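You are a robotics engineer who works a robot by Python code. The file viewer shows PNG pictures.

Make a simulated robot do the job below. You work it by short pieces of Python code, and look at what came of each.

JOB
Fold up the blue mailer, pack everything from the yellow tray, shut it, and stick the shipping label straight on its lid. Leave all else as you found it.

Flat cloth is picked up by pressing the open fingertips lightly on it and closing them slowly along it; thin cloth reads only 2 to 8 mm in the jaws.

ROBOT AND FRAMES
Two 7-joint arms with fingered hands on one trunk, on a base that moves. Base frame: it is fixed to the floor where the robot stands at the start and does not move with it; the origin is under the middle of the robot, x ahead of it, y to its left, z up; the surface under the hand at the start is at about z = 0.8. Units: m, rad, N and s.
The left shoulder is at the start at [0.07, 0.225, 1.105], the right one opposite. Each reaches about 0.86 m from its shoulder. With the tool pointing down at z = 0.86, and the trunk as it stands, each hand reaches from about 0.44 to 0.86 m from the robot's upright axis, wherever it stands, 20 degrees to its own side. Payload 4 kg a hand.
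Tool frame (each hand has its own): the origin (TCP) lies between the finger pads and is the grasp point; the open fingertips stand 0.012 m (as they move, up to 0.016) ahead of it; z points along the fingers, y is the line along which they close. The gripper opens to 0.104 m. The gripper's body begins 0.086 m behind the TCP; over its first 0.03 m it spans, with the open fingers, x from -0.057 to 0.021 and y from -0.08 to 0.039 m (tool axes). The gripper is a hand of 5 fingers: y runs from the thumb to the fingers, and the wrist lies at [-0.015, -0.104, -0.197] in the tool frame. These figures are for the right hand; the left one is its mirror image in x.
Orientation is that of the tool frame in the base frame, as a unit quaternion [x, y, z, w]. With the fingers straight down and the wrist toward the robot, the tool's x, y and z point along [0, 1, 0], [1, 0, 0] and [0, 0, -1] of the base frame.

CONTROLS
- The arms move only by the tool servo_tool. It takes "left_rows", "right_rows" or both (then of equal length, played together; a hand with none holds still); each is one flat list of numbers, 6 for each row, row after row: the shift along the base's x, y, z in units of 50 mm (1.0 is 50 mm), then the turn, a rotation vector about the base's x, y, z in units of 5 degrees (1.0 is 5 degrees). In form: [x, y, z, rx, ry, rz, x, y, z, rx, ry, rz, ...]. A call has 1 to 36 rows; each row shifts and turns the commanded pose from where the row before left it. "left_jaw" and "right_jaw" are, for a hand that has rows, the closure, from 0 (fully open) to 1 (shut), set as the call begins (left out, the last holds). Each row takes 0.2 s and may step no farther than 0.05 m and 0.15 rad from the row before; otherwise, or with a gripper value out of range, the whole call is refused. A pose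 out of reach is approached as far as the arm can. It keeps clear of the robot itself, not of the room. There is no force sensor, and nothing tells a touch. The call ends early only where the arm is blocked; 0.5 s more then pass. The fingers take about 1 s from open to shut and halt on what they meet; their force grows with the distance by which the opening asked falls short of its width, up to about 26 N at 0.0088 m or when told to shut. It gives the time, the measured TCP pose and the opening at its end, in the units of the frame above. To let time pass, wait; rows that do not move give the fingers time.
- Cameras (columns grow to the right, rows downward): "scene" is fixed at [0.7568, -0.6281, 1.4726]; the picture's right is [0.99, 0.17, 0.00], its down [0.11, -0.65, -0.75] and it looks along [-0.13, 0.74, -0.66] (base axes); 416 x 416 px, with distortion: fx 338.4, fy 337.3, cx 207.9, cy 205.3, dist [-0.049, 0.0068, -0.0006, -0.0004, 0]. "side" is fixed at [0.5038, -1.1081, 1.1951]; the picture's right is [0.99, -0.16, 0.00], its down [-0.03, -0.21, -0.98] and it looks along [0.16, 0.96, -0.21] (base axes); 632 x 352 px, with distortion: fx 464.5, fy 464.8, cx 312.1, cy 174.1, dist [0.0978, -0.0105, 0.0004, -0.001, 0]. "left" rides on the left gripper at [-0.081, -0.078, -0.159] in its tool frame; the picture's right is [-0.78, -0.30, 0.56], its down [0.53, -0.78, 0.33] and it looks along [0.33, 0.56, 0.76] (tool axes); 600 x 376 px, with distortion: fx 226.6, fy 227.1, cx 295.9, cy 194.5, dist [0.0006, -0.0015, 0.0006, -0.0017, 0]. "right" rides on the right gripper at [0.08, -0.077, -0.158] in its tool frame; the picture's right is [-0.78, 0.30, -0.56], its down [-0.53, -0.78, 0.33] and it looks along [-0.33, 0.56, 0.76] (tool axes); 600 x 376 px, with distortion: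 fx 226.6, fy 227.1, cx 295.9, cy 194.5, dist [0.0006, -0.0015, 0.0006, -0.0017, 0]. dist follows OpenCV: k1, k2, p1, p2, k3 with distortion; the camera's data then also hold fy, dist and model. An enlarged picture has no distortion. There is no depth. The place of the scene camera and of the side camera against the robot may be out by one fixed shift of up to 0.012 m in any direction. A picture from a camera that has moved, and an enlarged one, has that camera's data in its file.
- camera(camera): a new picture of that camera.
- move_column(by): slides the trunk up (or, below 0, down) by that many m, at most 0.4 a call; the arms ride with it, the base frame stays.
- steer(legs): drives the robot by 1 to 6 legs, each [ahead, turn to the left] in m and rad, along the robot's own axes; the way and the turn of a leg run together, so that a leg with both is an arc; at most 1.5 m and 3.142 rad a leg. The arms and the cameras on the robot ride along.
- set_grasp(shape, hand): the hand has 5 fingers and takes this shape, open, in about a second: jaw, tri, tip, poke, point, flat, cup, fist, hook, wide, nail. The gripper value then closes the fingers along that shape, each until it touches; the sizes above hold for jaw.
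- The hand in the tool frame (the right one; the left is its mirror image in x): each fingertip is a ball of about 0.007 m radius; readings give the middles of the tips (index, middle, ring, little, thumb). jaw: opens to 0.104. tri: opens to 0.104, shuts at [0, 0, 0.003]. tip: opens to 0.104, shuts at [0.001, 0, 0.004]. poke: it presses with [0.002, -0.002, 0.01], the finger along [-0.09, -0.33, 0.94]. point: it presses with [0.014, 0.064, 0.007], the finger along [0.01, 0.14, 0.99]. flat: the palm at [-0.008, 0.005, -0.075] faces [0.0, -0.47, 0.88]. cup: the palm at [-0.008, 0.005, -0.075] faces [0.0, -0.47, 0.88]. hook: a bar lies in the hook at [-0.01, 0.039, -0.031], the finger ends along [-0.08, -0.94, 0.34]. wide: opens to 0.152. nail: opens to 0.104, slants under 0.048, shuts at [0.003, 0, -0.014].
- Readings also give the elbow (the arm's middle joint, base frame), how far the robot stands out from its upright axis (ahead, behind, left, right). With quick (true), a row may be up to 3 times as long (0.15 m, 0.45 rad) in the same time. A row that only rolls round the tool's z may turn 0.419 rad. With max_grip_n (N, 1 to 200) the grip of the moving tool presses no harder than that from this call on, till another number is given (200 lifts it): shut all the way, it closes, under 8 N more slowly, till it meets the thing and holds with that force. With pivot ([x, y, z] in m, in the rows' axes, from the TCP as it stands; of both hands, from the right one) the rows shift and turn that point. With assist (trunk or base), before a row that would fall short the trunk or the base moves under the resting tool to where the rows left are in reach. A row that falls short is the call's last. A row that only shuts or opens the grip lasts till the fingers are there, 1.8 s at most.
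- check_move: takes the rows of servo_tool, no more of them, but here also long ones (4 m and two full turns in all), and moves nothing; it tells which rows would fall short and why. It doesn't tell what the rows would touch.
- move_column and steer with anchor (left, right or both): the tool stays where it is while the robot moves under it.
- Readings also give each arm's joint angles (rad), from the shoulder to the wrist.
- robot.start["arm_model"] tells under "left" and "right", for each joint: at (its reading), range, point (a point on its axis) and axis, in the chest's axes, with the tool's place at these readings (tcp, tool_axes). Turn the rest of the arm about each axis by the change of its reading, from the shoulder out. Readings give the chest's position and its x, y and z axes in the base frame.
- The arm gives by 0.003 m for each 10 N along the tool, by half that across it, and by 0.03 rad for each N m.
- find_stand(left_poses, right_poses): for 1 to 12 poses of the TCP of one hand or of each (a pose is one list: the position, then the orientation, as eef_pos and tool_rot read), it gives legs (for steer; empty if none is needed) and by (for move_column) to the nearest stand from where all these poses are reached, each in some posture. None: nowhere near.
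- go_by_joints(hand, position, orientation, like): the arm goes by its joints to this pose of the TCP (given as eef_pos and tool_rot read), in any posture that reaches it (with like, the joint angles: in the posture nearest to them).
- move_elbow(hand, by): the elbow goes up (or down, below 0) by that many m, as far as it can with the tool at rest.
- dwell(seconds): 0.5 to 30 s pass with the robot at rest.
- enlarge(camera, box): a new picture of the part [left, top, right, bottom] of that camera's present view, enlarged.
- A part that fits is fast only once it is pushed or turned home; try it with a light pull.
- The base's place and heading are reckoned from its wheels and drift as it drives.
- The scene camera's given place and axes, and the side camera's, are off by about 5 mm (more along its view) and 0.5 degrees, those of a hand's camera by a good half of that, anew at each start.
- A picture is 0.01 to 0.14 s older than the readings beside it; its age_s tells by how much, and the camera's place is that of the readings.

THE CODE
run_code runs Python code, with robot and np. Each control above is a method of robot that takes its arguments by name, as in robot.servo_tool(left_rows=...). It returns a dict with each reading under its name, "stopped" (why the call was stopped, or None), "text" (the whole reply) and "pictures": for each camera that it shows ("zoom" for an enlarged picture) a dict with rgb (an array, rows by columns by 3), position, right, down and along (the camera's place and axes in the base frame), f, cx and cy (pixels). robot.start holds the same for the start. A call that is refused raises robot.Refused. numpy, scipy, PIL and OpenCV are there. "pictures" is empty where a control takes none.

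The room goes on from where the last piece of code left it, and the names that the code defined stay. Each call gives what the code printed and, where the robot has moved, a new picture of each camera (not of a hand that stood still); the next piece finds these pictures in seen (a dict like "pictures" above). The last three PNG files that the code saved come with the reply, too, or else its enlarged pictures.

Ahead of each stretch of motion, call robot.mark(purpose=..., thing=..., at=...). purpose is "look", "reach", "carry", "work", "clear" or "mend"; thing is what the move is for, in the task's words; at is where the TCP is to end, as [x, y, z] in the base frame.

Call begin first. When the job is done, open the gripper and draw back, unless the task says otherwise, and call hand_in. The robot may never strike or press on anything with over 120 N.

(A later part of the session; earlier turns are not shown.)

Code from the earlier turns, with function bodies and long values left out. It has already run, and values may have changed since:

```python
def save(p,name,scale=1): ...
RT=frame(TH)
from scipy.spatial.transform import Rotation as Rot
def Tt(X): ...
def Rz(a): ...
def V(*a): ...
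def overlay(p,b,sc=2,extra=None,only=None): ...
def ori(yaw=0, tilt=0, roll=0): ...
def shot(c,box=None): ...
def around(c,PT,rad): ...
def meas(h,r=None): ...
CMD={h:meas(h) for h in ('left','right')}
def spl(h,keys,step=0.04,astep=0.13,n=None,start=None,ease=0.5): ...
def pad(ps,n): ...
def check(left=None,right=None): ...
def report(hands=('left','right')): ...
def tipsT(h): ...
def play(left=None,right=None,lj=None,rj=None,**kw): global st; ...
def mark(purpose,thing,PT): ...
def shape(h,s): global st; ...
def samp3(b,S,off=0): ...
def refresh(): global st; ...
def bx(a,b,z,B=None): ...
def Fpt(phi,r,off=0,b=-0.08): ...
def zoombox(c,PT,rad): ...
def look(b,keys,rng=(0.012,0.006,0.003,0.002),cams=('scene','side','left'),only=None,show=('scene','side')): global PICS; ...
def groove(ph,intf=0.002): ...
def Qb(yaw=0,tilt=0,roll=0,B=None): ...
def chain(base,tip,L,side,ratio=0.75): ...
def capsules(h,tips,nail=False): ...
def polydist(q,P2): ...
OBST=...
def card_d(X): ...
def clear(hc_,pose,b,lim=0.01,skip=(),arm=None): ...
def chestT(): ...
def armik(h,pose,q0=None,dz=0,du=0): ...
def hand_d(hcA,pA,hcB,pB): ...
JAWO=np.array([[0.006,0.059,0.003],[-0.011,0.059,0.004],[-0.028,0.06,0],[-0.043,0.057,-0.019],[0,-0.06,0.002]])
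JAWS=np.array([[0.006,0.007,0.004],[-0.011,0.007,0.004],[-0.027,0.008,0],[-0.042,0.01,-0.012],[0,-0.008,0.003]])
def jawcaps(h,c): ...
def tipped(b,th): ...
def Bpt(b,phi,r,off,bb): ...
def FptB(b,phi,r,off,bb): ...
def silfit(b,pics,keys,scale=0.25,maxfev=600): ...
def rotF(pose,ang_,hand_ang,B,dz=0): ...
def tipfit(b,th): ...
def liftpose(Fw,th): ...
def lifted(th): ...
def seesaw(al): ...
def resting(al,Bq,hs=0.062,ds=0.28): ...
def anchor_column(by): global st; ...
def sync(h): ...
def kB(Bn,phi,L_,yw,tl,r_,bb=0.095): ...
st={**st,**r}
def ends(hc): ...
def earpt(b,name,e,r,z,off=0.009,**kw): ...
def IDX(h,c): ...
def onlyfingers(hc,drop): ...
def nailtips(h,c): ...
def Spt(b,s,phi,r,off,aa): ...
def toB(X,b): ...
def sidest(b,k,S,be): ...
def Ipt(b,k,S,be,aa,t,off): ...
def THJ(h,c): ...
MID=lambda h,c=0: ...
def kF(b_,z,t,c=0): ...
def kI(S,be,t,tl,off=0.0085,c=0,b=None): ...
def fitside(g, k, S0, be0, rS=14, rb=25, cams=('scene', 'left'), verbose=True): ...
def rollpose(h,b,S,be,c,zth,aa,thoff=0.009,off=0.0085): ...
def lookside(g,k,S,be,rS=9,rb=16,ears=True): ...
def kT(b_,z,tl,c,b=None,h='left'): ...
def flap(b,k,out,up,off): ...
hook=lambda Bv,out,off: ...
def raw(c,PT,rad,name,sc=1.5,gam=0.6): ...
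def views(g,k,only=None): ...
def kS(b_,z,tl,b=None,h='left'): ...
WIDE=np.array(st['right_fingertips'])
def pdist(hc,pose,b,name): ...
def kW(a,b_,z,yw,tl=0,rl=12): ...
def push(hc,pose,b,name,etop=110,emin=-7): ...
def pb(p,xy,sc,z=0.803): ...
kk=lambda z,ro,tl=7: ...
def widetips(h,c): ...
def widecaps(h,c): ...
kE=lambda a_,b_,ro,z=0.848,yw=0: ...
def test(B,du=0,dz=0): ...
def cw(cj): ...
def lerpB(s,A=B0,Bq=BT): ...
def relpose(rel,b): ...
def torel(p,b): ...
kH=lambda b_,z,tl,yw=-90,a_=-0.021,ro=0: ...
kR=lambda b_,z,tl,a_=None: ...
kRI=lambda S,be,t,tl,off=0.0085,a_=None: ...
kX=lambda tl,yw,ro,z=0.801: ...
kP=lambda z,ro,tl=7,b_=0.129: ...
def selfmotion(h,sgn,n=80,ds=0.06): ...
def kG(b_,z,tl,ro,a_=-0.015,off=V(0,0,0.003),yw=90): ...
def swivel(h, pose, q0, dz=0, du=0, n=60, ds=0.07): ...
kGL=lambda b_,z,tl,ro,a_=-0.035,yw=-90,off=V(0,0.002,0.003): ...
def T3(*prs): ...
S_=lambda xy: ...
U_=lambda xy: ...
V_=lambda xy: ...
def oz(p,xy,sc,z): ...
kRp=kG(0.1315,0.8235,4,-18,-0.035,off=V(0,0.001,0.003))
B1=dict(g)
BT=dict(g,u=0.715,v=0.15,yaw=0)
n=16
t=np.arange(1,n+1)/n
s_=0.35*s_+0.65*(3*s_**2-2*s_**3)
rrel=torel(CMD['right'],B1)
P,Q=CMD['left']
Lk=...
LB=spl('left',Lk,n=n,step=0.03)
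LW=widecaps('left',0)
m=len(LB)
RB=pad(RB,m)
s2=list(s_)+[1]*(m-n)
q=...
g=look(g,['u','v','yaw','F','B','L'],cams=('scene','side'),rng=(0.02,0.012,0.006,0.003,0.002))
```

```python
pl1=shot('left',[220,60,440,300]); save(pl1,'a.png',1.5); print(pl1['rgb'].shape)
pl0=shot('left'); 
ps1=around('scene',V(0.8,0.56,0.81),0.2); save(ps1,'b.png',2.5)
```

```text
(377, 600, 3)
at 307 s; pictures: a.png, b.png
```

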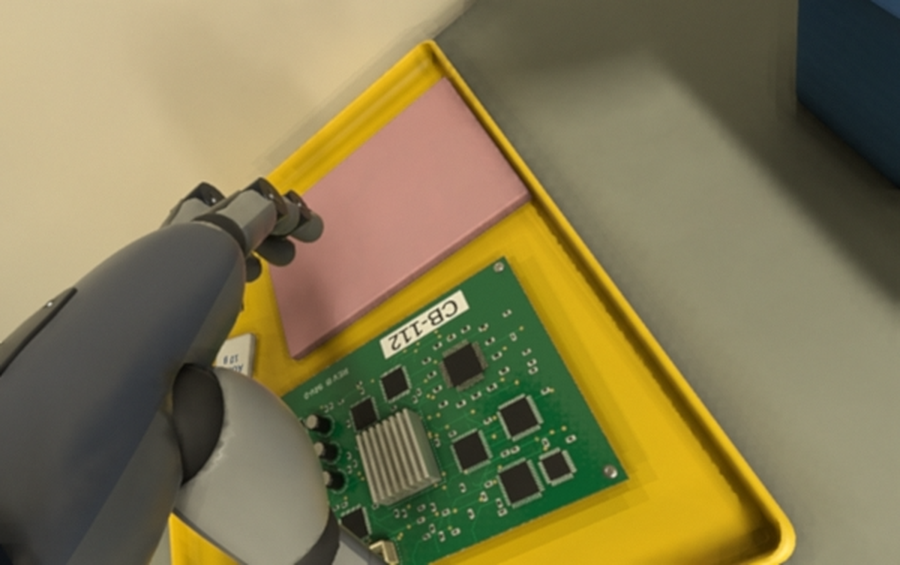

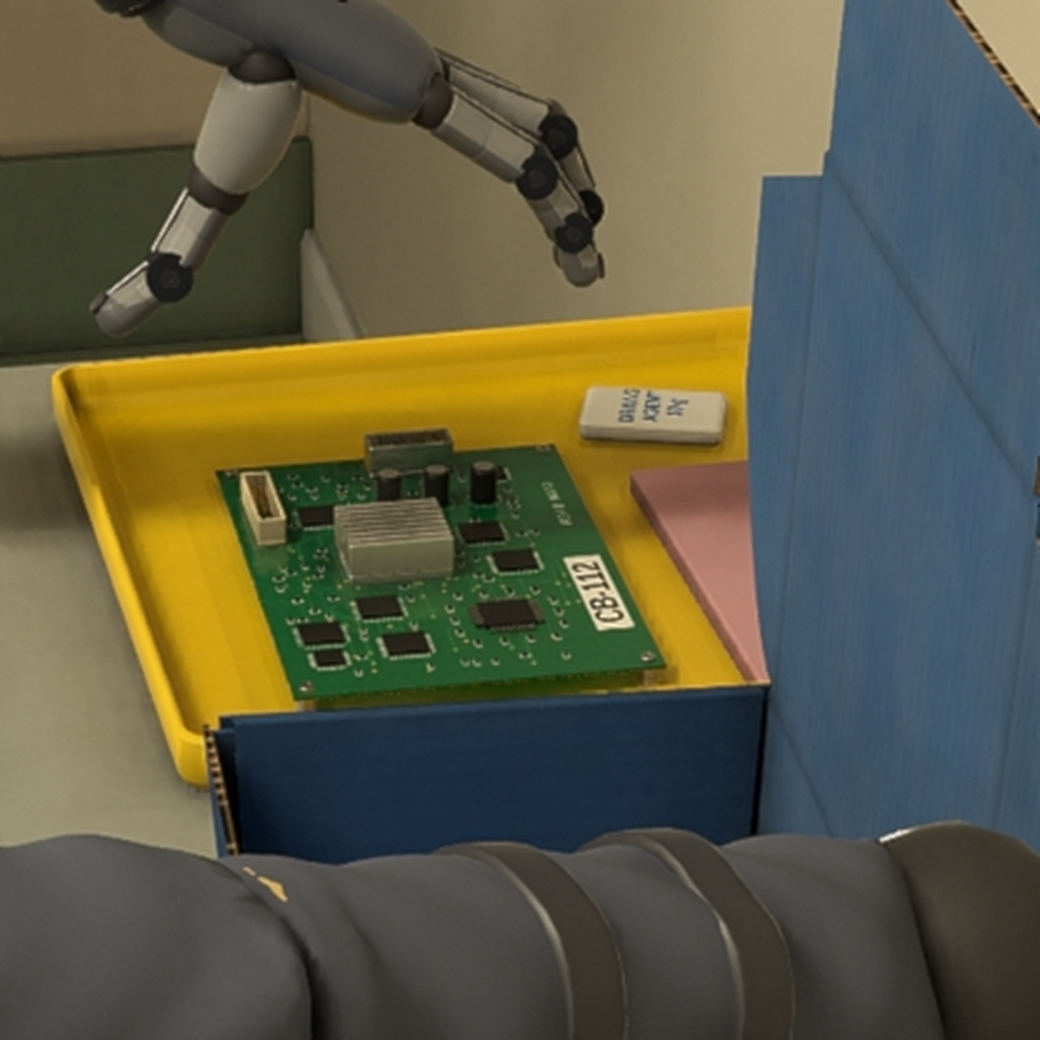

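```python
print('PCB far-right(u+,v-)',T3((pl1,(504,257),1.5),(ps1,(665,666),2.5)))
print('PCB near-right',T3((pl1,(628,477),1.5),(ps1,(295,699),2.5)))
print('foam near-left top',T3((pl1,(291,353),1.5),(ps1,(631,472),2.5)))
print('sink near-right top',T3((pl1,(378,504),1.5),(ps1,(344,543),2.5)))
print('sink far-right top',T3((pl1,(428,476),1.5),(ps1,(453,537),2.5)))
print('sink far-left top',T3((pl1,(406,409),1.5),(ps1,(437,498),2.5)))
print('sink near-left top',T3((pl1,(357,433),1.5),(ps1,(334,504),2.5)))
for nm,xy in (('foam nl',(291,353)),('foam nr',(529,191)),('foam fr',(445,78)),('foam l edge',(272,275)),('foam far edge',(300,193))): print(nm,oz(pl1,xy,1.5,0.8135))
print('foam nl bottom',oz(pl1,(296,360),1.5,0.803),oz(ps1,(631,489),2.5,0.803))
for nm,xy in (('pcb nl',(217,470)),('pcb fl',(552,445)),('pcb fr',(665,666)),('pcb nr',(295,699))): print(nm,oz(ps1,xy,2.5,0.812))
for nm,xy in (('dry nl',(588,387)),('dry fl',(724,391)),('dry fr',(725,430)),('dry nr',(579,425))): print(nm,oz(ps1,xy,2.5,0.812))
print('tray rim',oz(pl1,(428,42),1.5,0.825),oz(pl1,(793,530),1.5,0.825),T3((pl1,(790,535),1.5),(ps1,(185,742),2.5)))
```

```text
PCB far-right(u+,v-) (array([0.8254, 0.4326, 0.8137]), array([0.2, 0.2]))
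PCB near-right (array([0.6871, 0.4331, 0.8134]), array([0.1, 0.1]))
foam near-left top (array([0.8513, 0.5957, 0.8165]), array([1.4, 1.4]))
sink near-right top (array([0.7279, 0.5636, 0.8105]), array([0., 0.]))
sink far-right top (array([0.7452, 0.5237, 0.8227]), array([18.9, 18.9]))
sink far-left top (array([0.7535, 0.5095, 0.8501]), array([1., 1.]))
sink near-left top (array([0.7349, 0.5356, 0.8488]), array([17.9, 17.9]))
foam nl [0.8555 0.5987 0.8135]
foam nr [0.8567 0.4005 0.8135]
foam fr [0.9943 0.4052 0.8135]
foam l edge [0.9352 0.6006 0.8135]
foam far edge [0.9964 0.5537 0.8135]
foam nl bottom [0.8556 0.6031 0.803 ] [0.8535 0.6073 0.803 ]
pcb nl [0.6884 0.6359 0.812 ]
pcb fl [0.8264 0.6345 0.812 ]
pcb fr [0.8264 0.4361 0.812 ]
pcb nr [0.6874 0.4357 0.812 ]
dry nl [0.8535 0.6884 0.812 ]
dry fl [0.9087 0.674  0.812 ]
dry fr [0.8995 0.6358 0.812 ]
dry nr [0.8415 0.6517 0.812 ]
tray rim [1.0273 0.4011 0.825 ] [0.6469 0.3906 0.825 ] (array([0.6435, 0.3925, 0.8214]), array([2.4, 2.4]))
at 307 s; pictures: none, as the robot has not moved
```

```python
print('sink near-right top',T3((pl1,(428,476),1.5),(ps1,(344,543),2.5)))
print('sink far-right top',T3((pl1,(406,409),1.5),(ps1,(453,537),2.5)))
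print('sink far-left top',T3((pl1,(357,433),1.5),(ps1,(437,498),2.5)))
print('sink near-left top',T3((pl1,(378,504),1.5),(ps1,(334,504),2.5)))
print('caps',T3((pl1,(311,421),1.5),(ps1,(483,467),2.5)),T3((pl1,(318,449),1.5),(ps1,(436,471),2.5)))
print(oz(ps1,(366,436),2.5,0.83),oz(ps1,(452,440),2.5,0.83),oz(ps1,(240,474),2.5,0.825),oz(ps1,(285,519),2.5,0.825))
print(WIDE,JAWO,JAWS)
print({k:v for k,v in st.items() if k not in('text','pictures')})
```

```text
sink near-right top (array([0.721 , 0.5176, 0.8323]), array([0.9, 0.9]))
sink far-right top (array([0.7621, 0.518 , 0.8306]), array([0.2, 0.2]))
sink far-left top (array([0.7631, 0.5521, 0.8313]), array([0.5, 0.5]))
sink near-left top (array([0.7214, 0.551 , 0.8323]), array([0.7, 0.7]))
caps (array([0.7878, 0.5841, 0.828 ]), array([0.6, 0.6])) (array([0.7687, 0.5839, 0.8278]), array([0.3, 0.3]))
[0.7462 0.6161 0.83  ] [0.7791 0.606  0.83  ] [0.6929 0.6013 0.825 ] [0.7038 0.5576 0.825 ]
[[ 0.0055  0.0824 -0.0135]
 [-0.0112  0.08   -0.0102]
 [-0.0282  0.0796 -0.0133]
 [-0.0451  0.0749 -0.0352]
 [ 0.0003 -0.0833 -0.0137]] [[ 0.006  0.059  0.003]
 [-0.011  0.059  0.004]
 [-0.028  0.06   0.   ]
 [-0.043  0.057 -0.019]
 [ 0.    -0.06   0.002]] [[ 0.006  0.007  0.004]
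 [-0.011  0.007  0.004]
 [-0.027  0.008  0.   ]
 [-0.042  0.01  -0.012]
 [ 0.    -0.008  0.003]]
{'stopped': None, 'time_s': 307.1, 'left_eef_pos': [0.4981, 0.7128, 0.9264], 'left_tool_rot': [0.557, 0.83, 0.015, 0.009], 'left_finger_gap': 0.1513, 'left_shape': 'wide', 'left_fingertips': [[-0.0059, 0.0827, -0.0142], [0.0107, 0.0832, -0.013], [0.0276, 0.0826, -0.0167], [0.045, 0.0743, -0.0342], [-0.0008, -0.0839, -0.0149]], 'left_joint angles': [0.976, 1.073, -0.782, 1.306, 1.157, -1.058, 0.131], 'left_elbow': [0.0977, 0.5824, 1.0769], 'right_eef_pos': [0.6314, 0.2601, 0.827], 'right_tool_rot': [-0.178, 0.971, 0.01, -0.161], 'right_finger_gap': 0.0023, 'right_shape': 'wide', 'right_fingertips': [[0.0066, 0.0083, 0.006], [-0.011, 0.0077, 0.0045], [-0.0277, 0.0077, 0.0001], [-0.0431, 0.0081, -0.0121], [0.0, -0.0101, 0.003]], 'right_joint angles': [1.351, 0.023, -1.751, 0.447, 2.452, -1.309, -1.25], 'right_elbow': [0.524, -0.0272, 1.087], 'trunk travel left (down, up)': [-0.656, 0.284], 'robot x, y, heading': [0.0777, 0.0304, 0.371], 'stands out': [0.733, 0.27, 0.58, 0.308], 'chest position': [0.0789, 0.0309, 1.1604], 'chest axes': [[0.9326, 0.361, -0.0003], [-0.361, 0.9326, -0.0002], [0.0002, 0.0003, 1.0]], "left joints allow a turn about the tool's z of": [1.047, -2.269], "right joints allow a turn about the tool's z of": [2.618, 0.0], 'taken': ''}
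at 307 s; pictures: none, as the robot has not moved
```

```python
B2=dict(g)
P0,Q0=CMD['right']
kPark=(V(0.49,-0.19,0.965),ori(35,15,0))
RP=spl('right',[(P0+V(-0.002,-0.001,0.03),Q0),(P0+V(-0.012,-0.004,0.075),Q0),(P0+V(-0.06,-0.05,0.115),ori(75,8,-10)),kPark],step=0.04,astep=0.13)
RP=[CMD['right']]+RP
q=None
for p in RP:
    q,e,arm=armik('right',p,q)
    print(np.round(p[0],3),clear(widecaps('right',0.72),p,g,0.015,arm=arm),np.round(q,2))
check(right=RP)
```

```text
[0.683 0.016 0.826] ['floor/ring_f2 10', 'floor/mid2 11', 'eBR/palm 6', 'eBR/lit0 13', 'SR/palm 2', 'SR/lit0 13', 'bR/palm 0', 'bR/lit0 7', 'IR/palm 0', 'IR/lit0 7', 'table/ring_f2 13', 'table/mid2 14'] [ 1.22 -0.02 -1.1   0.41  1.78 -1.45 -1.19]
[0.681 0.015 0.853] ['IR/idx2 14'] [ 1.22  0.04 -1.04  0.55  1.73 -1.48 -1.09]
[0.675 0.014 0.886] ['bR/idx2 13', 'bR/mid2 14', 'IR/idx2 13', 'IR/mid2 14'] [ 1.24  0.1  -1.06  0.7   1.76 -1.49 -0.98]
[0.667 0.011 0.907] [] [ 1.24  0.19 -1.08  0.9   1.78 -1.44 -0.87]
[0.659 0.005 0.918] [] [ 1.21  0.31 -1.09  1.15  1.72 -1.33 -0.74]
[ 0.65  -0.004  0.927] [] [ 1.19  0.41 -1.09  1.37  1.64 -1.23 -0.63]
[ 0.64  -0.015  0.933] [] [ 1.16  0.51 -1.1   1.57  1.53 -1.14 -0.52]
[ 0.628 -0.028  0.939] [] [ 1.14  0.61 -1.11  1.75  1.4  -1.05 -0.39]
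[ 0.613 -0.043  0.945] [] [ 1.11  0.7  -1.1   1.89  1.29 -1.01 -0.23]
[ 0.596 -0.063  0.95 ] [] [ 1.08  0.79 -1.09  2.02  1.2  -0.99 -0.04]
[ 0.576 -0.086  0.955] [] [ 1.04  0.9  -1.06  2.14  1.13 -0.97  0.13]
[ 0.555 -0.112  0.958] [] [ 0.99  1.01 -1.03  2.26  1.06 -0.96  0.28]
[ 0.532 -0.138  0.961] [] [ 0.93  1.14 -0.99  2.37  1.01 -0.93  0.42]
[ 0.511 -0.165  0.964] [] [ 0.86  1.29 -0.94  2.46  0.97 -0.87  0.54]
[ 0.49  -0.19   0.965] [] [ 0.78  1.45 -0.9   2.51  0.93 -0.79  0.66]
check(15 rows): right hand would fall short: row 15 (row 15: joint 4 at its end (1 is at the shoulder); short by 0.007 m and 0.017 rad; the last pose is in reach with the trunk moved by 0.05 m; with assist the robot looks for a place from which the rows are in reach)
at 307 s; pictures: scene, side
```

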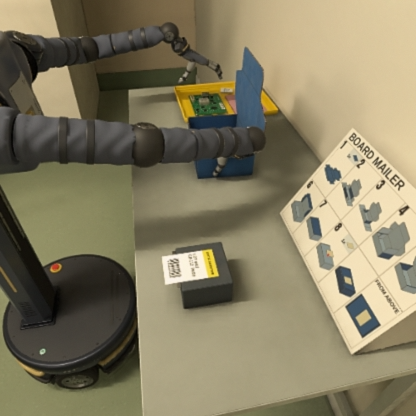

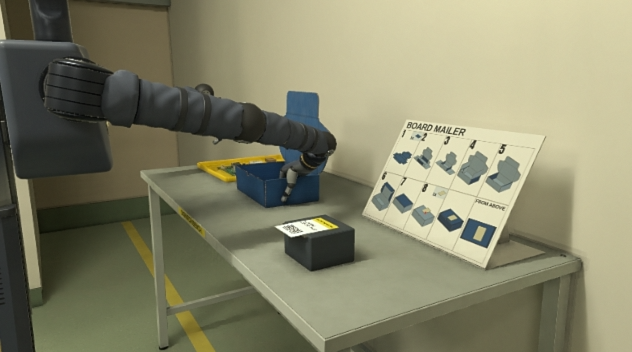

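```python
kPark=(V(0.53,-0.14,0.935),ori(38,10,0))
RP=[CMD['right']]+spl('right',[(P0+V(-0.002,-0.001,0.03),Q0),(P0+V(-0.012,-0.004,0.075),Q0),(P0+V(-0.06,-0.05,0.11),ori(75,8,-10)),kPark],step=0.04,astep=0.13)
print(clear(widecaps('right',0.72),(kPark[0]+V(0.2,0,0),kPark[1]),g,0.07))
if check(right=RP):
    mark('clear','blue mailer',kPark[0])
    play(right=RP,rj=0.72); report(('right',))
    mark('reach','pink foam sheet in the tray',V(0.92,0.487,0.925))
    r=robot.steer(legs=[[0.2,0.0]]); st={**st,**r}; print(r['stopped'],r['robot x, y, heading'],Tt(V(*r['robot x, y, heading'][:2],0)))
    for h in ('left','right'):
        P,Q=meas(h); print(h,np.round(P-CMD[h][0],4),np.round(np.degrees(Rot.from_matrix(Q@CMD[h][1].T).as_rotvec()),2))
```

```text
['dR/mid0 64', 'dR/mid1 65']
check(14 rows): every row is in reach
t 311.6 stopped None chest z 1.1587
  right T [ 0.5303 -0.1385  0.9348] err mm [ 0.3  1.5 -0.2] rot deg [ 0.6 -0.4 -0.5] gap 0.0402 q [1.805, 1.124, -2.03, 2.368, 0.784, -0.702, 0.97] elb [ 0.32 -0.51  1.19]
    tips tool [[0.0055, 0.0282, 0.0041], [-0.0103, 0.0281, 0.0044], [-0.0261, 0.0295, 0.0006], [-0.0433, 0.0308, -0.0127], [0.0003, -0.0297, 0.003]]
None [0.2652, 0.105, 0.368] [0.2852 0.003  0.    ]
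left [0.194  0.0025 0.0035] [-0.03 -0.22  0.59]
right [0.1965 0.0029 0.0016] [ 0.54 -0.63 -0.11]
at 313 s; pictures: scene, right, left, side
```

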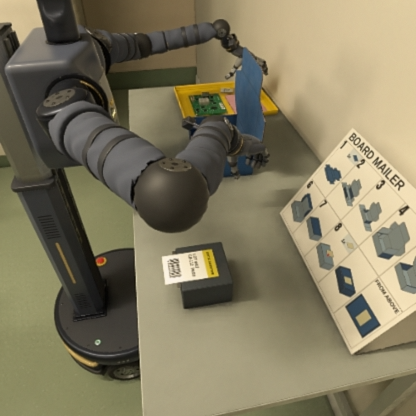

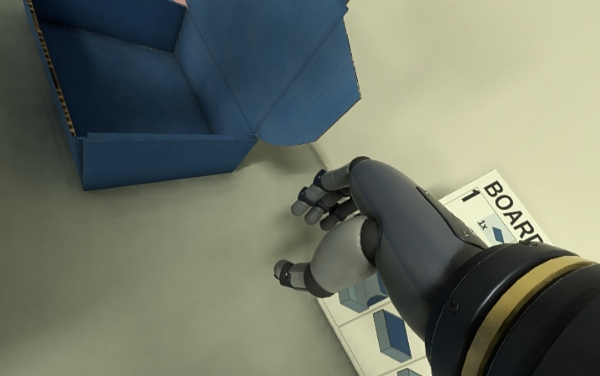

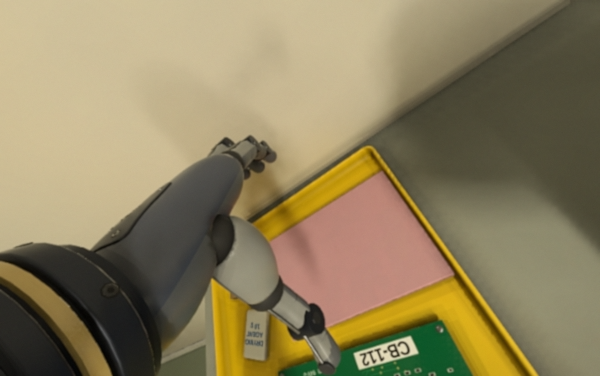

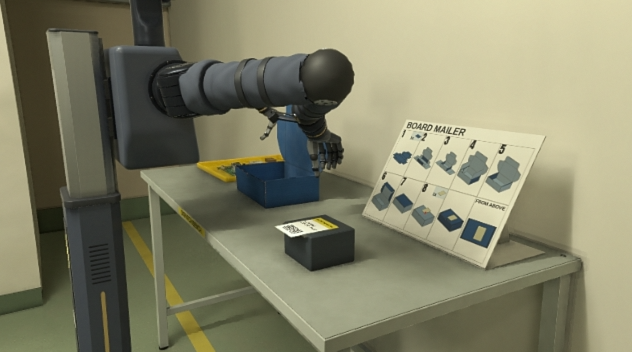

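```python
def rebase(old,new):
    o=Tt(V(old[0],old[1],0)); n=Tt(V(new[0],new[1],0)); R_=Rz(new[2]-old[2])
    for h in ('left','right'): CMD[h]=(n+R_@(CMD[h][0]-o),R_@CMD[h][1])
rebase([0.0777,0.0304,0.371],st['robot x, y, heading'])
report(); sync('left'); sync('right'); report()
pl2=shot('left',[215,130,500,376]); save(pl2,'a.png',1.8); print(pl2['rgb'].shape, pl2['position']@RT)
r=robot.camera(camera='left'); print([k for k in r])
```

```text
t 313.2 stopped None chest z 1.1587
  left T [0.914  0.4895 0.9285] err mm [-9.2  2.   3.5] rot deg [-0.  -0.2  0.8] gap 0.1513 q [0.979, 1.075, -0.782, 1.307, 1.157, -1.059, 0.131] elb [0.5  0.51 1.08]
    tips tool [[-0.0059, 0.0827, -0.0142], [0.0107, 0.0832, -0.013], [0.0276, 0.0826, -0.0167], [0.045, 0.0743, -0.0342], [-0.0008, -0.0839, -0.0149]]
  right T [ 0.7265 -0.1371  0.9366] err mm [-4.8  1.8  1.6] rot deg [ 0.5 -0.6  0.1] gap 0.0402 q [1.808, 1.124, -2.032, 2.367, 0.791, -0.7, 0.965] elb [ 0.51 -0.51  1.19]
    tips tool [[0.0055, 0.0282, 0.0041], [-0.0103, 0.0281, 0.0044], [-0.0261, 0.0295, 0.0006], [-0.0433, 0.0308, -0.0127], [0.0003, -0.0297, 0.003]]
cmd offset left [-7.2  2.5  1.9]
cmd offset right [-3.4  1.4  1.1]
t 313.2 stopped None chest z 1.1587
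  left T [0.914  0.4895 0.9285] err mm [-2.  -0.6  1.6] rot deg [-0.  -0.2  0.8] gap 0.1513 q [0.979, 1.075, -0.782, 1.307, 1.157, -1.059, 0.131] elb [0.5  0.51 1.08]
    tips tool [[-0.0059, 0.0827, -0.0142], [0.0107, 0.0832, -0.013], [0.0276, 0.0826, -0.0167], [0.045, 0.0743, -0.0342], [-0.0008, -0.0839, -0.0149]]
  right T [ 0.7265 -0.1371  0.9366] err mm [-1.5  0.3  0.5] rot deg [ 0.5 -0.6  0.1] gap 0.0402 q [1.808, 1.124, -2.032, 2.367, 0.791, -0.7, 0.965] elb [ 0.51 -0.51  1.19]
    tips tool [[0.0055, 0.0282, 0.0041], [-0.0103, 0.0281, 0.0044], [-0.0261, 0.0295, 0.0006], [-0.0433, 0.0308, -0.0127], [0.0003, -0.0297, 0.003]]
(377, 600, 3) [0.83009807 0.40657936 1.08598238]
['stopped', 'text', 'taken', 'pictures']
at 313 s; pictures: scene, side, a.png
```

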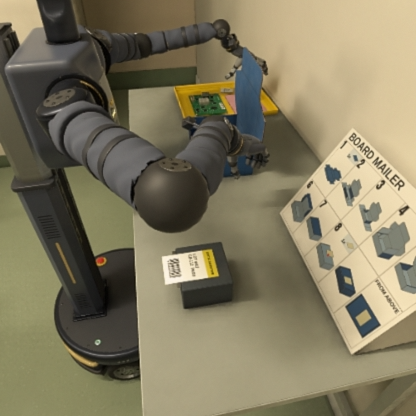

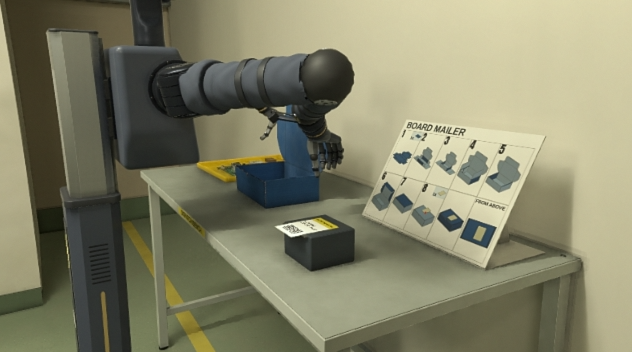

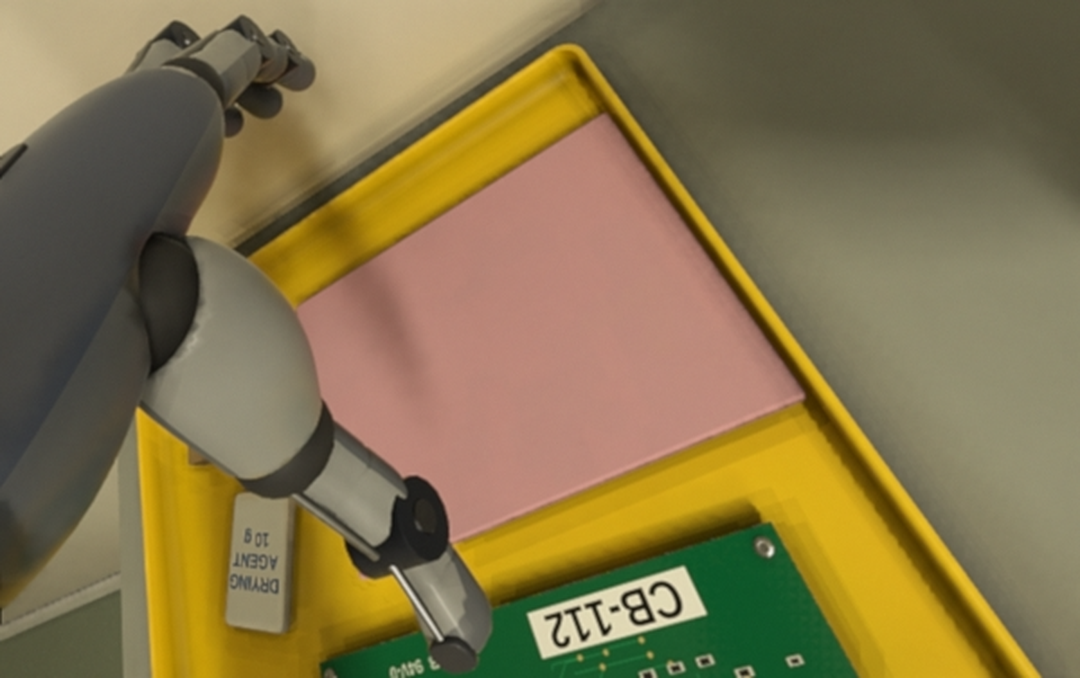

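```python
print('pcb fr',oz(pl2,(771,522),1.8,0.8135),'pcb fl',oz(pl2,(320,662),1.8,0.8135))
for z in (0.8135,0.8155):
    for nm,xy in (('nr',(803,396)),('fr',(605,113)),('far edge',(300,305)),('near edge',(452,540)),('nl',(361,574))): print(z,nm,oz(pl2,xy,1.8,z))
print('tri foam nr',T3((pl2,(803,396),1.8),(pl1,(529,191),1.5)),'fr',T3((pl2,(605,113),1.8),(pl1,(445,78),1.5)),'pcb',T3((pl2,(771,522),1.8),(pl1,(504,257),1.5)))
print('near bottom',oz(pl2,(803,403),1.8,0.8035))
print('tray inner far',oz(pl2,(330,265),1.8,0.8035),oz(pl2,(560,85),1.8,0.8035),'rim',oz(pl2,(400,157),1.8,0.822),oz(pl2,(570,46),1.8,0.822))
for xy in ((237,493),(291,500),(284,630),(227,625)): print('dry',oz(pl2,xy,1.8,0.812))
print(pl2['position']@RT-meas('left')[0], meas('left')[1]@V(-0.081,-0.078,-0.159))
```

```text
pcb fr [0.8253 0.4324 0.8135] pcb fl [0.8267 0.6314 0.8135]
0.8135 nr [0.8563 0.4022 0.8135]
0.8135 fr [0.995  0.4054 0.8135]
0.8135 far edge [0.9899 0.6011 0.8135]
0.8135 near edge [0.8528 0.5499 0.8135]
0.8135 nl [0.8529 0.5995 0.8135]
0.8155 nr [0.8561 0.4023 0.8155]
0.8155 fr [0.9938 0.4054 0.8155]
0.8155 far edge [0.9887 0.5996 0.8155]
0.8155 near edge [0.8527 0.5489 0.8155]
0.8155 nl [0.8527 0.5981 0.8155]
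tri foam nr (array([0.8562, 0.4014, 0.814 ]), array([0.9, 0.9])) fr (array([0.9957, 0.4053, 0.8125]), array([0.1, 0.1])) pcb (array([0.8253, 0.4325, 0.8136]), array([0.1, 0.1]))
near bottom [0.8552 0.4034 0.8035]
tray inner far [1.0089 0.5808 0.8035] [1.0299 0.4162 0.8035] rim [1.0339 0.5075 0.822 ] [1.0337 0.4018 0.822 ]
dry [0.9094 0.6693 0.812 ]
dry [0.8946 0.6333 0.812 ]
dry [0.8426 0.6507 0.812 ]
dry [0.8528 0.6872 0.812 ]
[-0.0839516  -0.08297021  0.15748238] [-0.08183808 -0.08321438  0.15589707]
at 313 s; pictures: none, as the robot has not moved
```

```python
Qf=ori(1.2,0,0)
# keep the commanded turn consistent with the measured one
kF=(V(0.9238,0.490,0.804),Qf)
LF=spl('left',[(V(0.9238,0.490,0.85),Qf),(V(0.9238,0.490,0.815),Qf),kF],step=0.03)
if check(left=LF):
    mark('reach','pink foam sheet in the tray',kF[0])
    play(left=LF); report(('left',)); print(np.round(tipsT('left'),4))
    p=shot('left',[215,110,450,376]); save(p,'a.png',1.8)
    save(around('scene',V(0.85,0.5,0.83),0.08),'b.png',2)
```

```text
check(5 rows): every row is in reach
t 315.0 stopped None chest z 1.1577
  left T [0.9222 0.4881 0.8047] err mm [-1.6 -1.9  0.7] rot deg [-0.3 -0.   0.6] gap 0.1513 q [0.829, 0.953, -0.806, 1.119, 1.126, -0.855, 0.058] elb [0.51 0.49 1.03]
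    tips tool [[-0.0059, 0.0827, -0.0142], [0.0107, 0.0832, -0.013], [0.0276, 0.0826, -0.0167], [0.045, 0.0743, -0.0342], [-0.0008, -0.0839, -0.0149]]
[[1.005  0.485  0.819 ]
 [1.005  0.5016 0.8177]
 [1.0038 0.5185 0.8213]
 [0.995  0.5357 0.8387]
 [0.8383 0.4847 0.8196]]
at 315 s; pictures: scene, left, side, a.png, b.png
```

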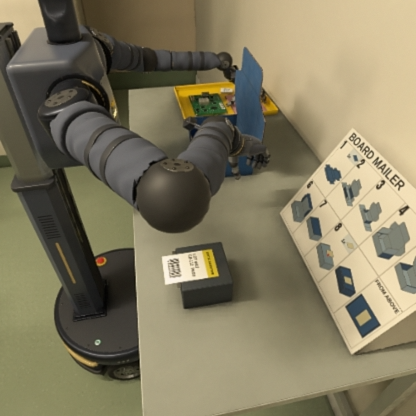

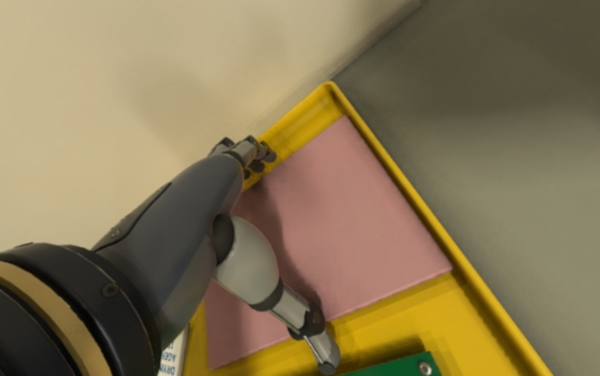

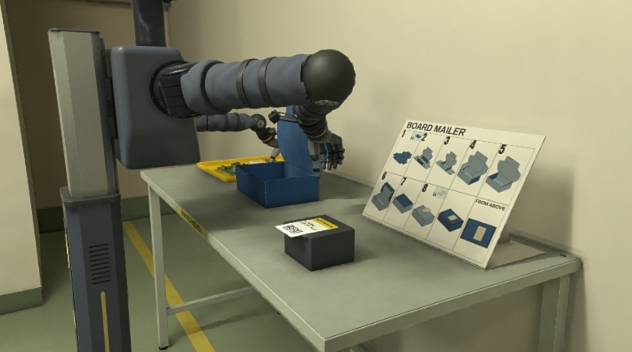

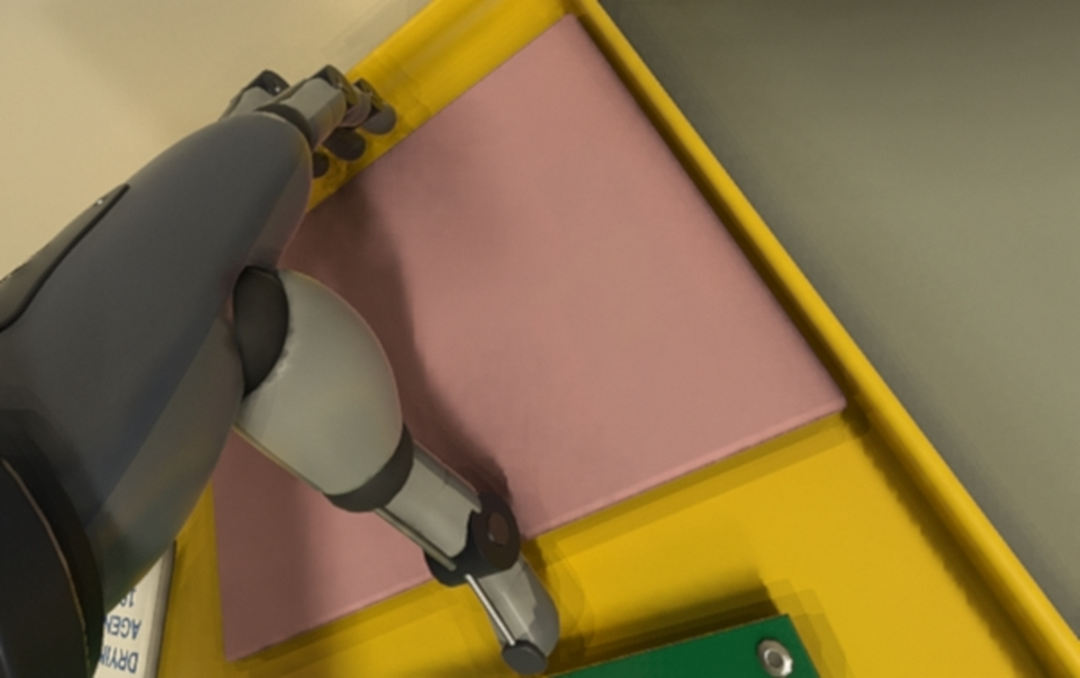

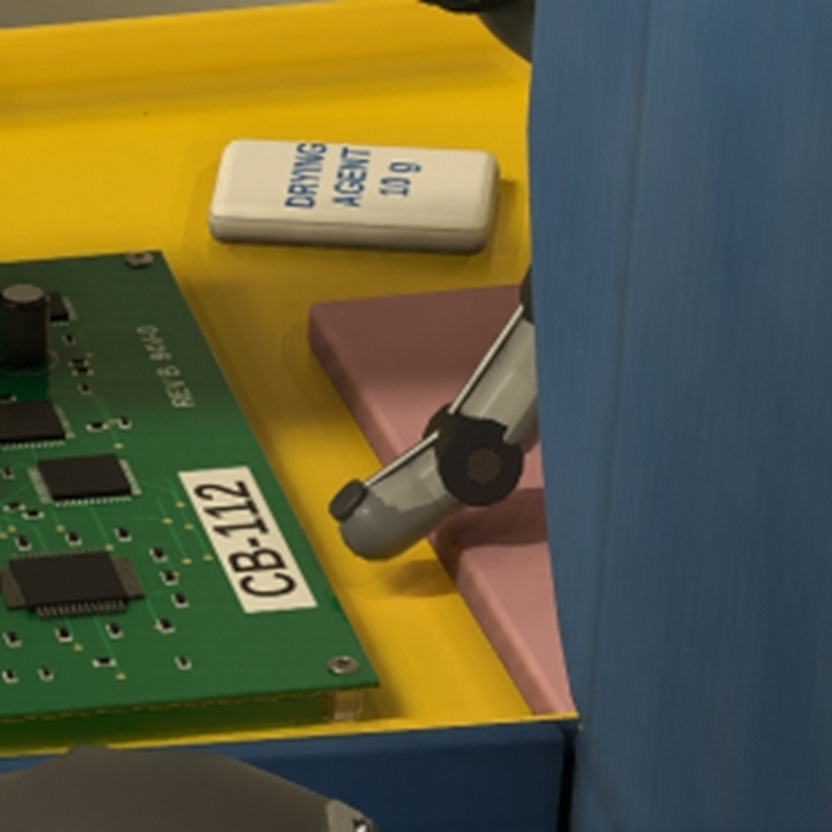

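```python
kF=(V(0.9245,0.490,0.8032),Qf)
play(left=[kF],lj=1.0,max_grip_n=7); report(('left',)); print(np.round(tipsT('left'),4))
p=shot('left',[215,110,450,376]); save(p,'a.png',1.8)
save(around('scene',V(0.85,0.49,0.82),0.05),'b.png',2)
```

```text
t 315.7 stopped None chest z 1.1578
  left T [0.9238 0.4884 0.8047] err mm [-0.7 -1.6  1.5] rot deg [-0.3 -0.1  0.6] gap 0.1394 q [0.834, 0.948, -0.806, 1.108, 1.127, -0.855, 0.051] elb [0.51 0.49 1.03]
    tips tool [[-0.0061, 0.0759, -0.0084], [0.0113, 0.0744, -0.0063], [0.0279, 0.0758, -0.0106], [0.0423, 0.0622, -0.0227], [0.0, -0.0793, -0.0101]]
[[0.9998 0.4848 0.8133]
 [0.9978 0.5021 0.8111]
 [0.9986 0.5188 0.8153]
 [0.9845 0.5328 0.8272]
 [0.8445 0.4859 0.8147]]
at 316 s; pictures: scene, left, side, a.png, b.png
```

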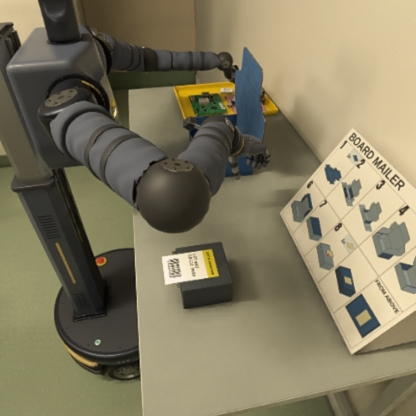

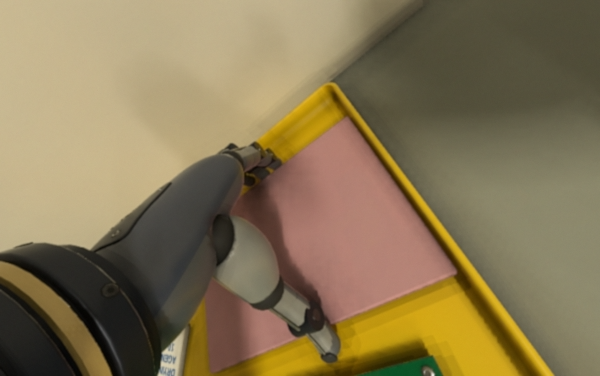

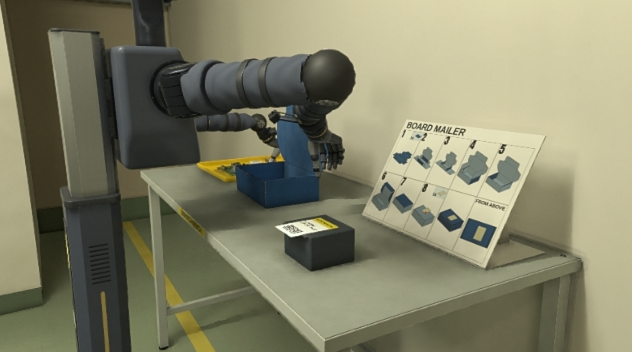

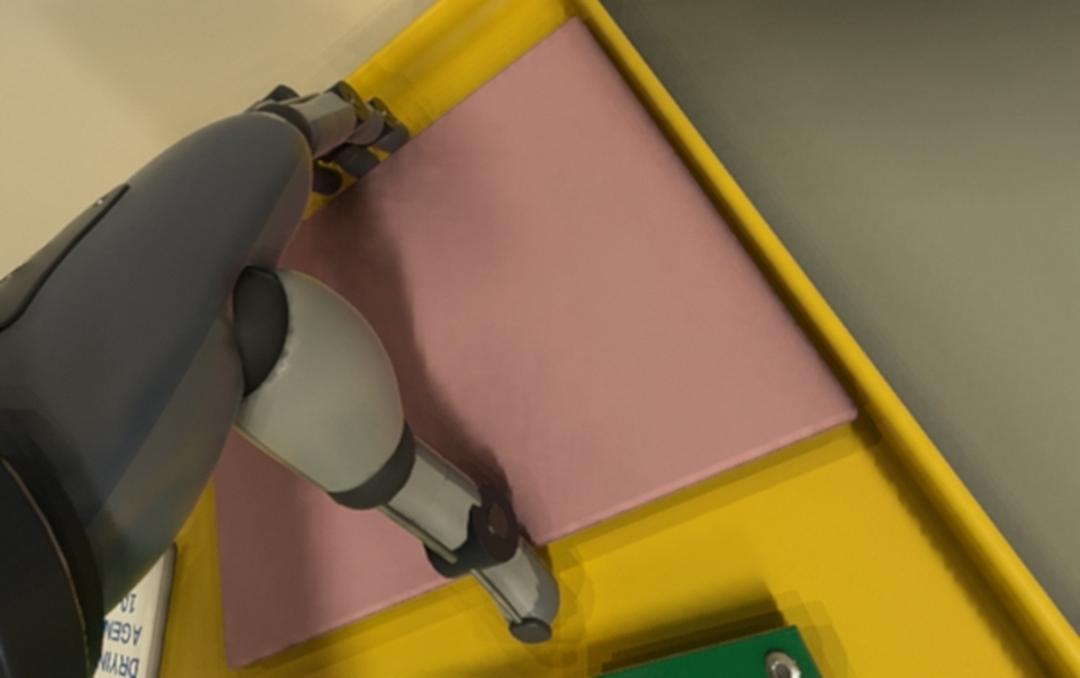

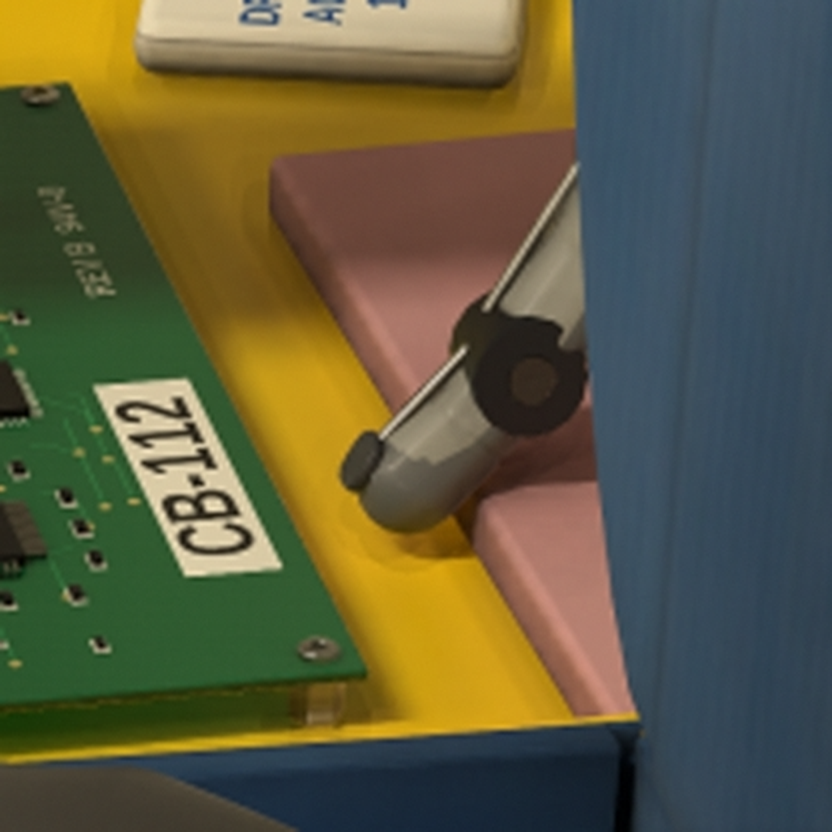

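```python
mark('carry','pink foam sheet into the mailer',V(0.7224,0.134,0.805))
LF=[(kF[0]+V(0,0.0005*i,z),Qf) for i,z in enumerate((0.003,0.008,0.015,0.024))]
play(left=LF); report(('left',))
p=shot('left',[215,110,450,376]); save(p,'a.png',1.8)
save(around('scene',V(0.85,0.49,0.83),0.07),'b.png',2)
```

```text
t 317.0 stopped None chest z 1.1577
  left T [0.9236 0.4916 0.8278] err mm [-0.9  0.1  0.6] rot deg [-0.3 -0.   0.6] gap 0.1355 q [0.86, 0.969, -0.796, 1.14, 1.129, -0.902, 0.061] elb [0.51 0.49 1.04]
    tips tool [[-0.0062, 0.0752, -0.0078], [0.0114, 0.0751, -0.0057], [0.027, 0.0744, -0.0088], [0.0421, 0.0629, -0.0237], [-0.0001, -0.0756, -0.0077]]
at 317 s; pictures: scene, left, side, a.png, b.png
```

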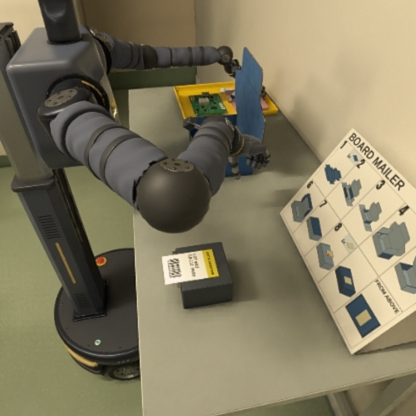

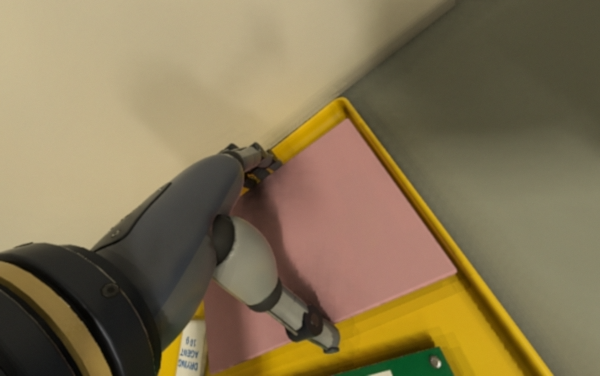

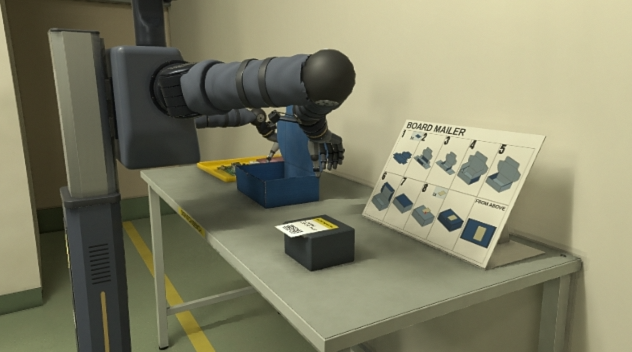

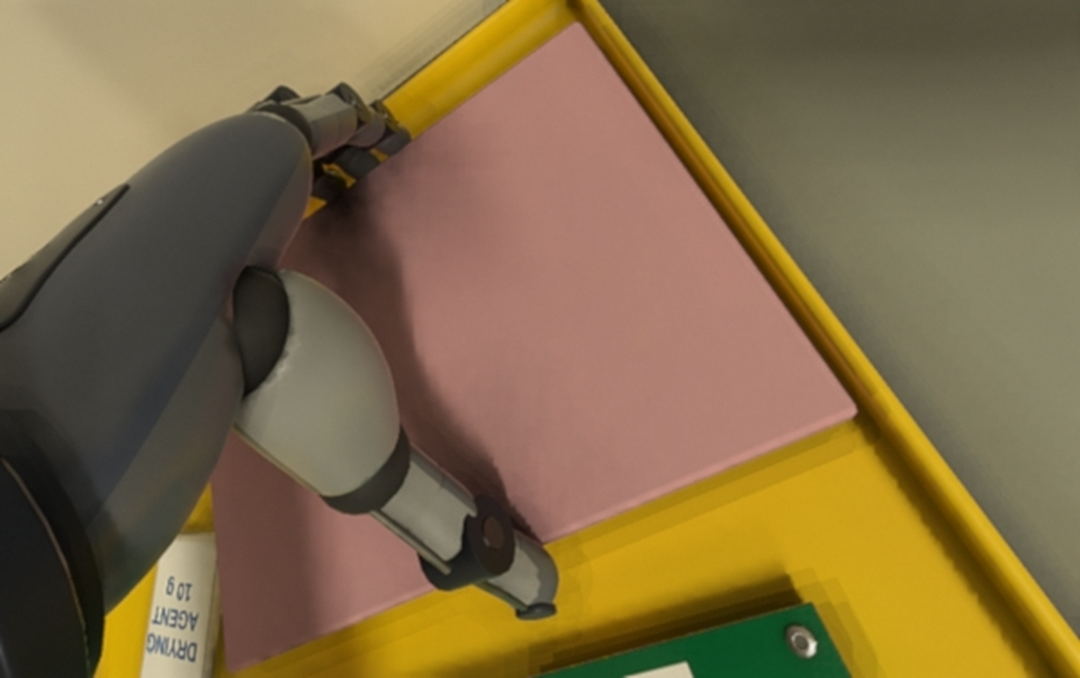

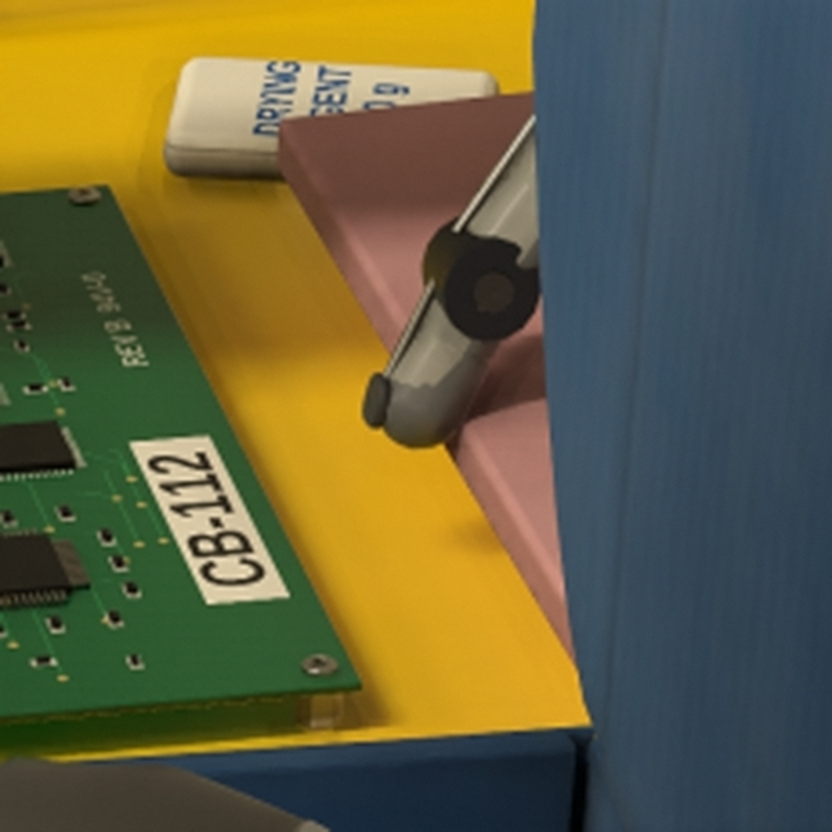

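```python
Qbx=ori(g['yaw']-0.5,0,0)
kH=(bx(0.0,-0.012,0.905,g),Qbx)
LF=spl('left',[(V(0.905,0.492,0.875),Qf),(V(0.80,0.485,0.92),ori(0.5)),(V(0.715,0.455,0.925),ori(0)),(V(0.700,0.34,0.925),ori(-1)),(V(0.708,0.21,0.92),ori(-2.5)),kH],step=0.04)
q=None
fo=np.array([[a,b,-0.0] for a in (-0.07,0.07) for b in (-0.088,0.11)])
for p in LF:
    q,e,arm=armik('left',p,q)
    F_=p[0]+fo@Rz(np.arctan2(p[1][1,1],p[1][0,1])).T
    print(np.round(p[0],3),clear(widecaps('left',0.105),p,g,0.02,arm=arm),'foam far-right',np.round(F_[2,:2],3),hand_d(widecaps('left',0.1),p,widecaps('right',0.72),CMD['right']))
check(left=LF)
```

```text
[0.916 0.492 0.856] ['tray/mid2 15', 'tray/idx2 17'] foam far-right [0.988 0.405] cam/idx0 490
[0.902 0.492 0.878] [] foam far-right [0.974 0.405] cam/idx0 491
[0.878 0.491 0.895] [] foam far-right [0.949 0.404] cam/idx0 490
[0.844 0.489 0.91 ] [] foam far-right [0.915 0.402] cam/idx0 489
[0.807 0.486 0.919] [] foam far-right [0.878 0.398] cam/idx0 488
[0.768 0.479 0.923] [] foam far-right [0.838 0.392] cam/idx0 486
[0.728 0.466 0.925] [] foam far-right [0.798 0.378] cam/cam 476
[0.712 0.446 0.925] [] foam far-right [0.781 0.358] cam/cam 455
[0.705 0.41  0.925] [] foam far-right [0.774 0.321] cam/cam 419
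[0.701 0.366 0.925] [] foam far-right [0.77  0.277] cam/cam 375
[0.7   0.326 0.925] [] foam far-right [0.768 0.237] cam/cam 336
[0.702 0.289 0.924] [] foam far-right [0.769 0.199] cam/cam 300
[0.704 0.254 0.923] [] foam far-right [0.771 0.163] cam/cam 265
[0.707 0.22  0.921] [] foam far-right [0.773 0.129] cam/cam 233
[0.711 0.188 0.917] ['L/mid1 19'] foam far-right [0.777 0.097] cam/cam 202
[0.716 0.16  0.912] ['L/mid1 12', 'L/mid2 13'] foam far-right [0.782 0.068] cam/cam 175
[0.722 0.134 0.905] ['L/mid1 5', 'L/mid2 6'] foam far-right [0.787 0.042] cam/cam 152
check(17 rows): every row is in reach
at 317 s; pictures: scene, side
```

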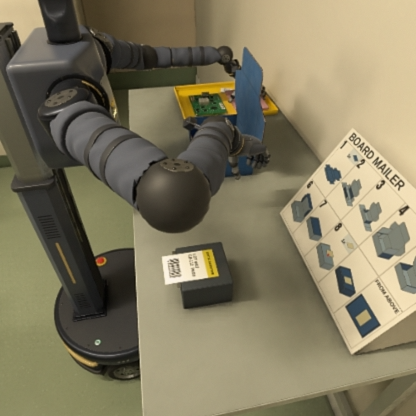

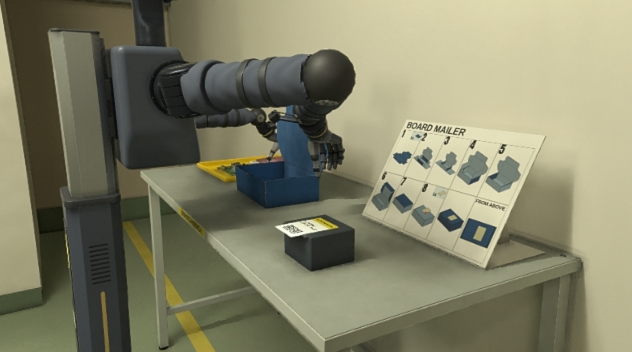

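```python
play(left=LF); report(('left',)); print(np.round([toB(x,g) for x in tipsT('left')],4))
pl=shot('left'); pr=shot('right')
save(overlay(pl,g,2,only=('F','B','SL','SR','bL','bR','L','floor')),'a.png'); save(overlay(pr,g,2,only=('F','B','SL','SR','bL','bR','L','floor')),'b.png')
save(around('side',bx(0,0,0.89,g),0.08),'c.png',1.7)
```

```text
t 320.9 stopped None chest z 1.1584
  left T [0.7211 0.1316 0.9075] err mm [-0.8 -2.   2.5] rot deg [ 0.1 -0.1  0.4] gap 0.0465 q [0.859, 0.74, -1.023, 2.36, 0.571, -1.738, 1.183] elb [0.55 0.44 1.  ]
    tips tool [[-0.005, 0.0569, 0.0046], [0.0107, 0.017, 0.0039], [0.0271, 0.0149, -0.0001], [0.0429, 0.0063, -0.012], [-0.0017, -0.023, 0.0026]]
[[ 0.0562 -0.0191  0.903 ]
 [ 0.0163 -0.0033  0.9036]
 [ 0.0142  0.0131  0.9077]
 [ 0.0056  0.0289  0.9196]
 [-0.0237 -0.0157  0.9049]]
at 322 s; pictures: scene, left, side, a.png, b.png, c.png
```

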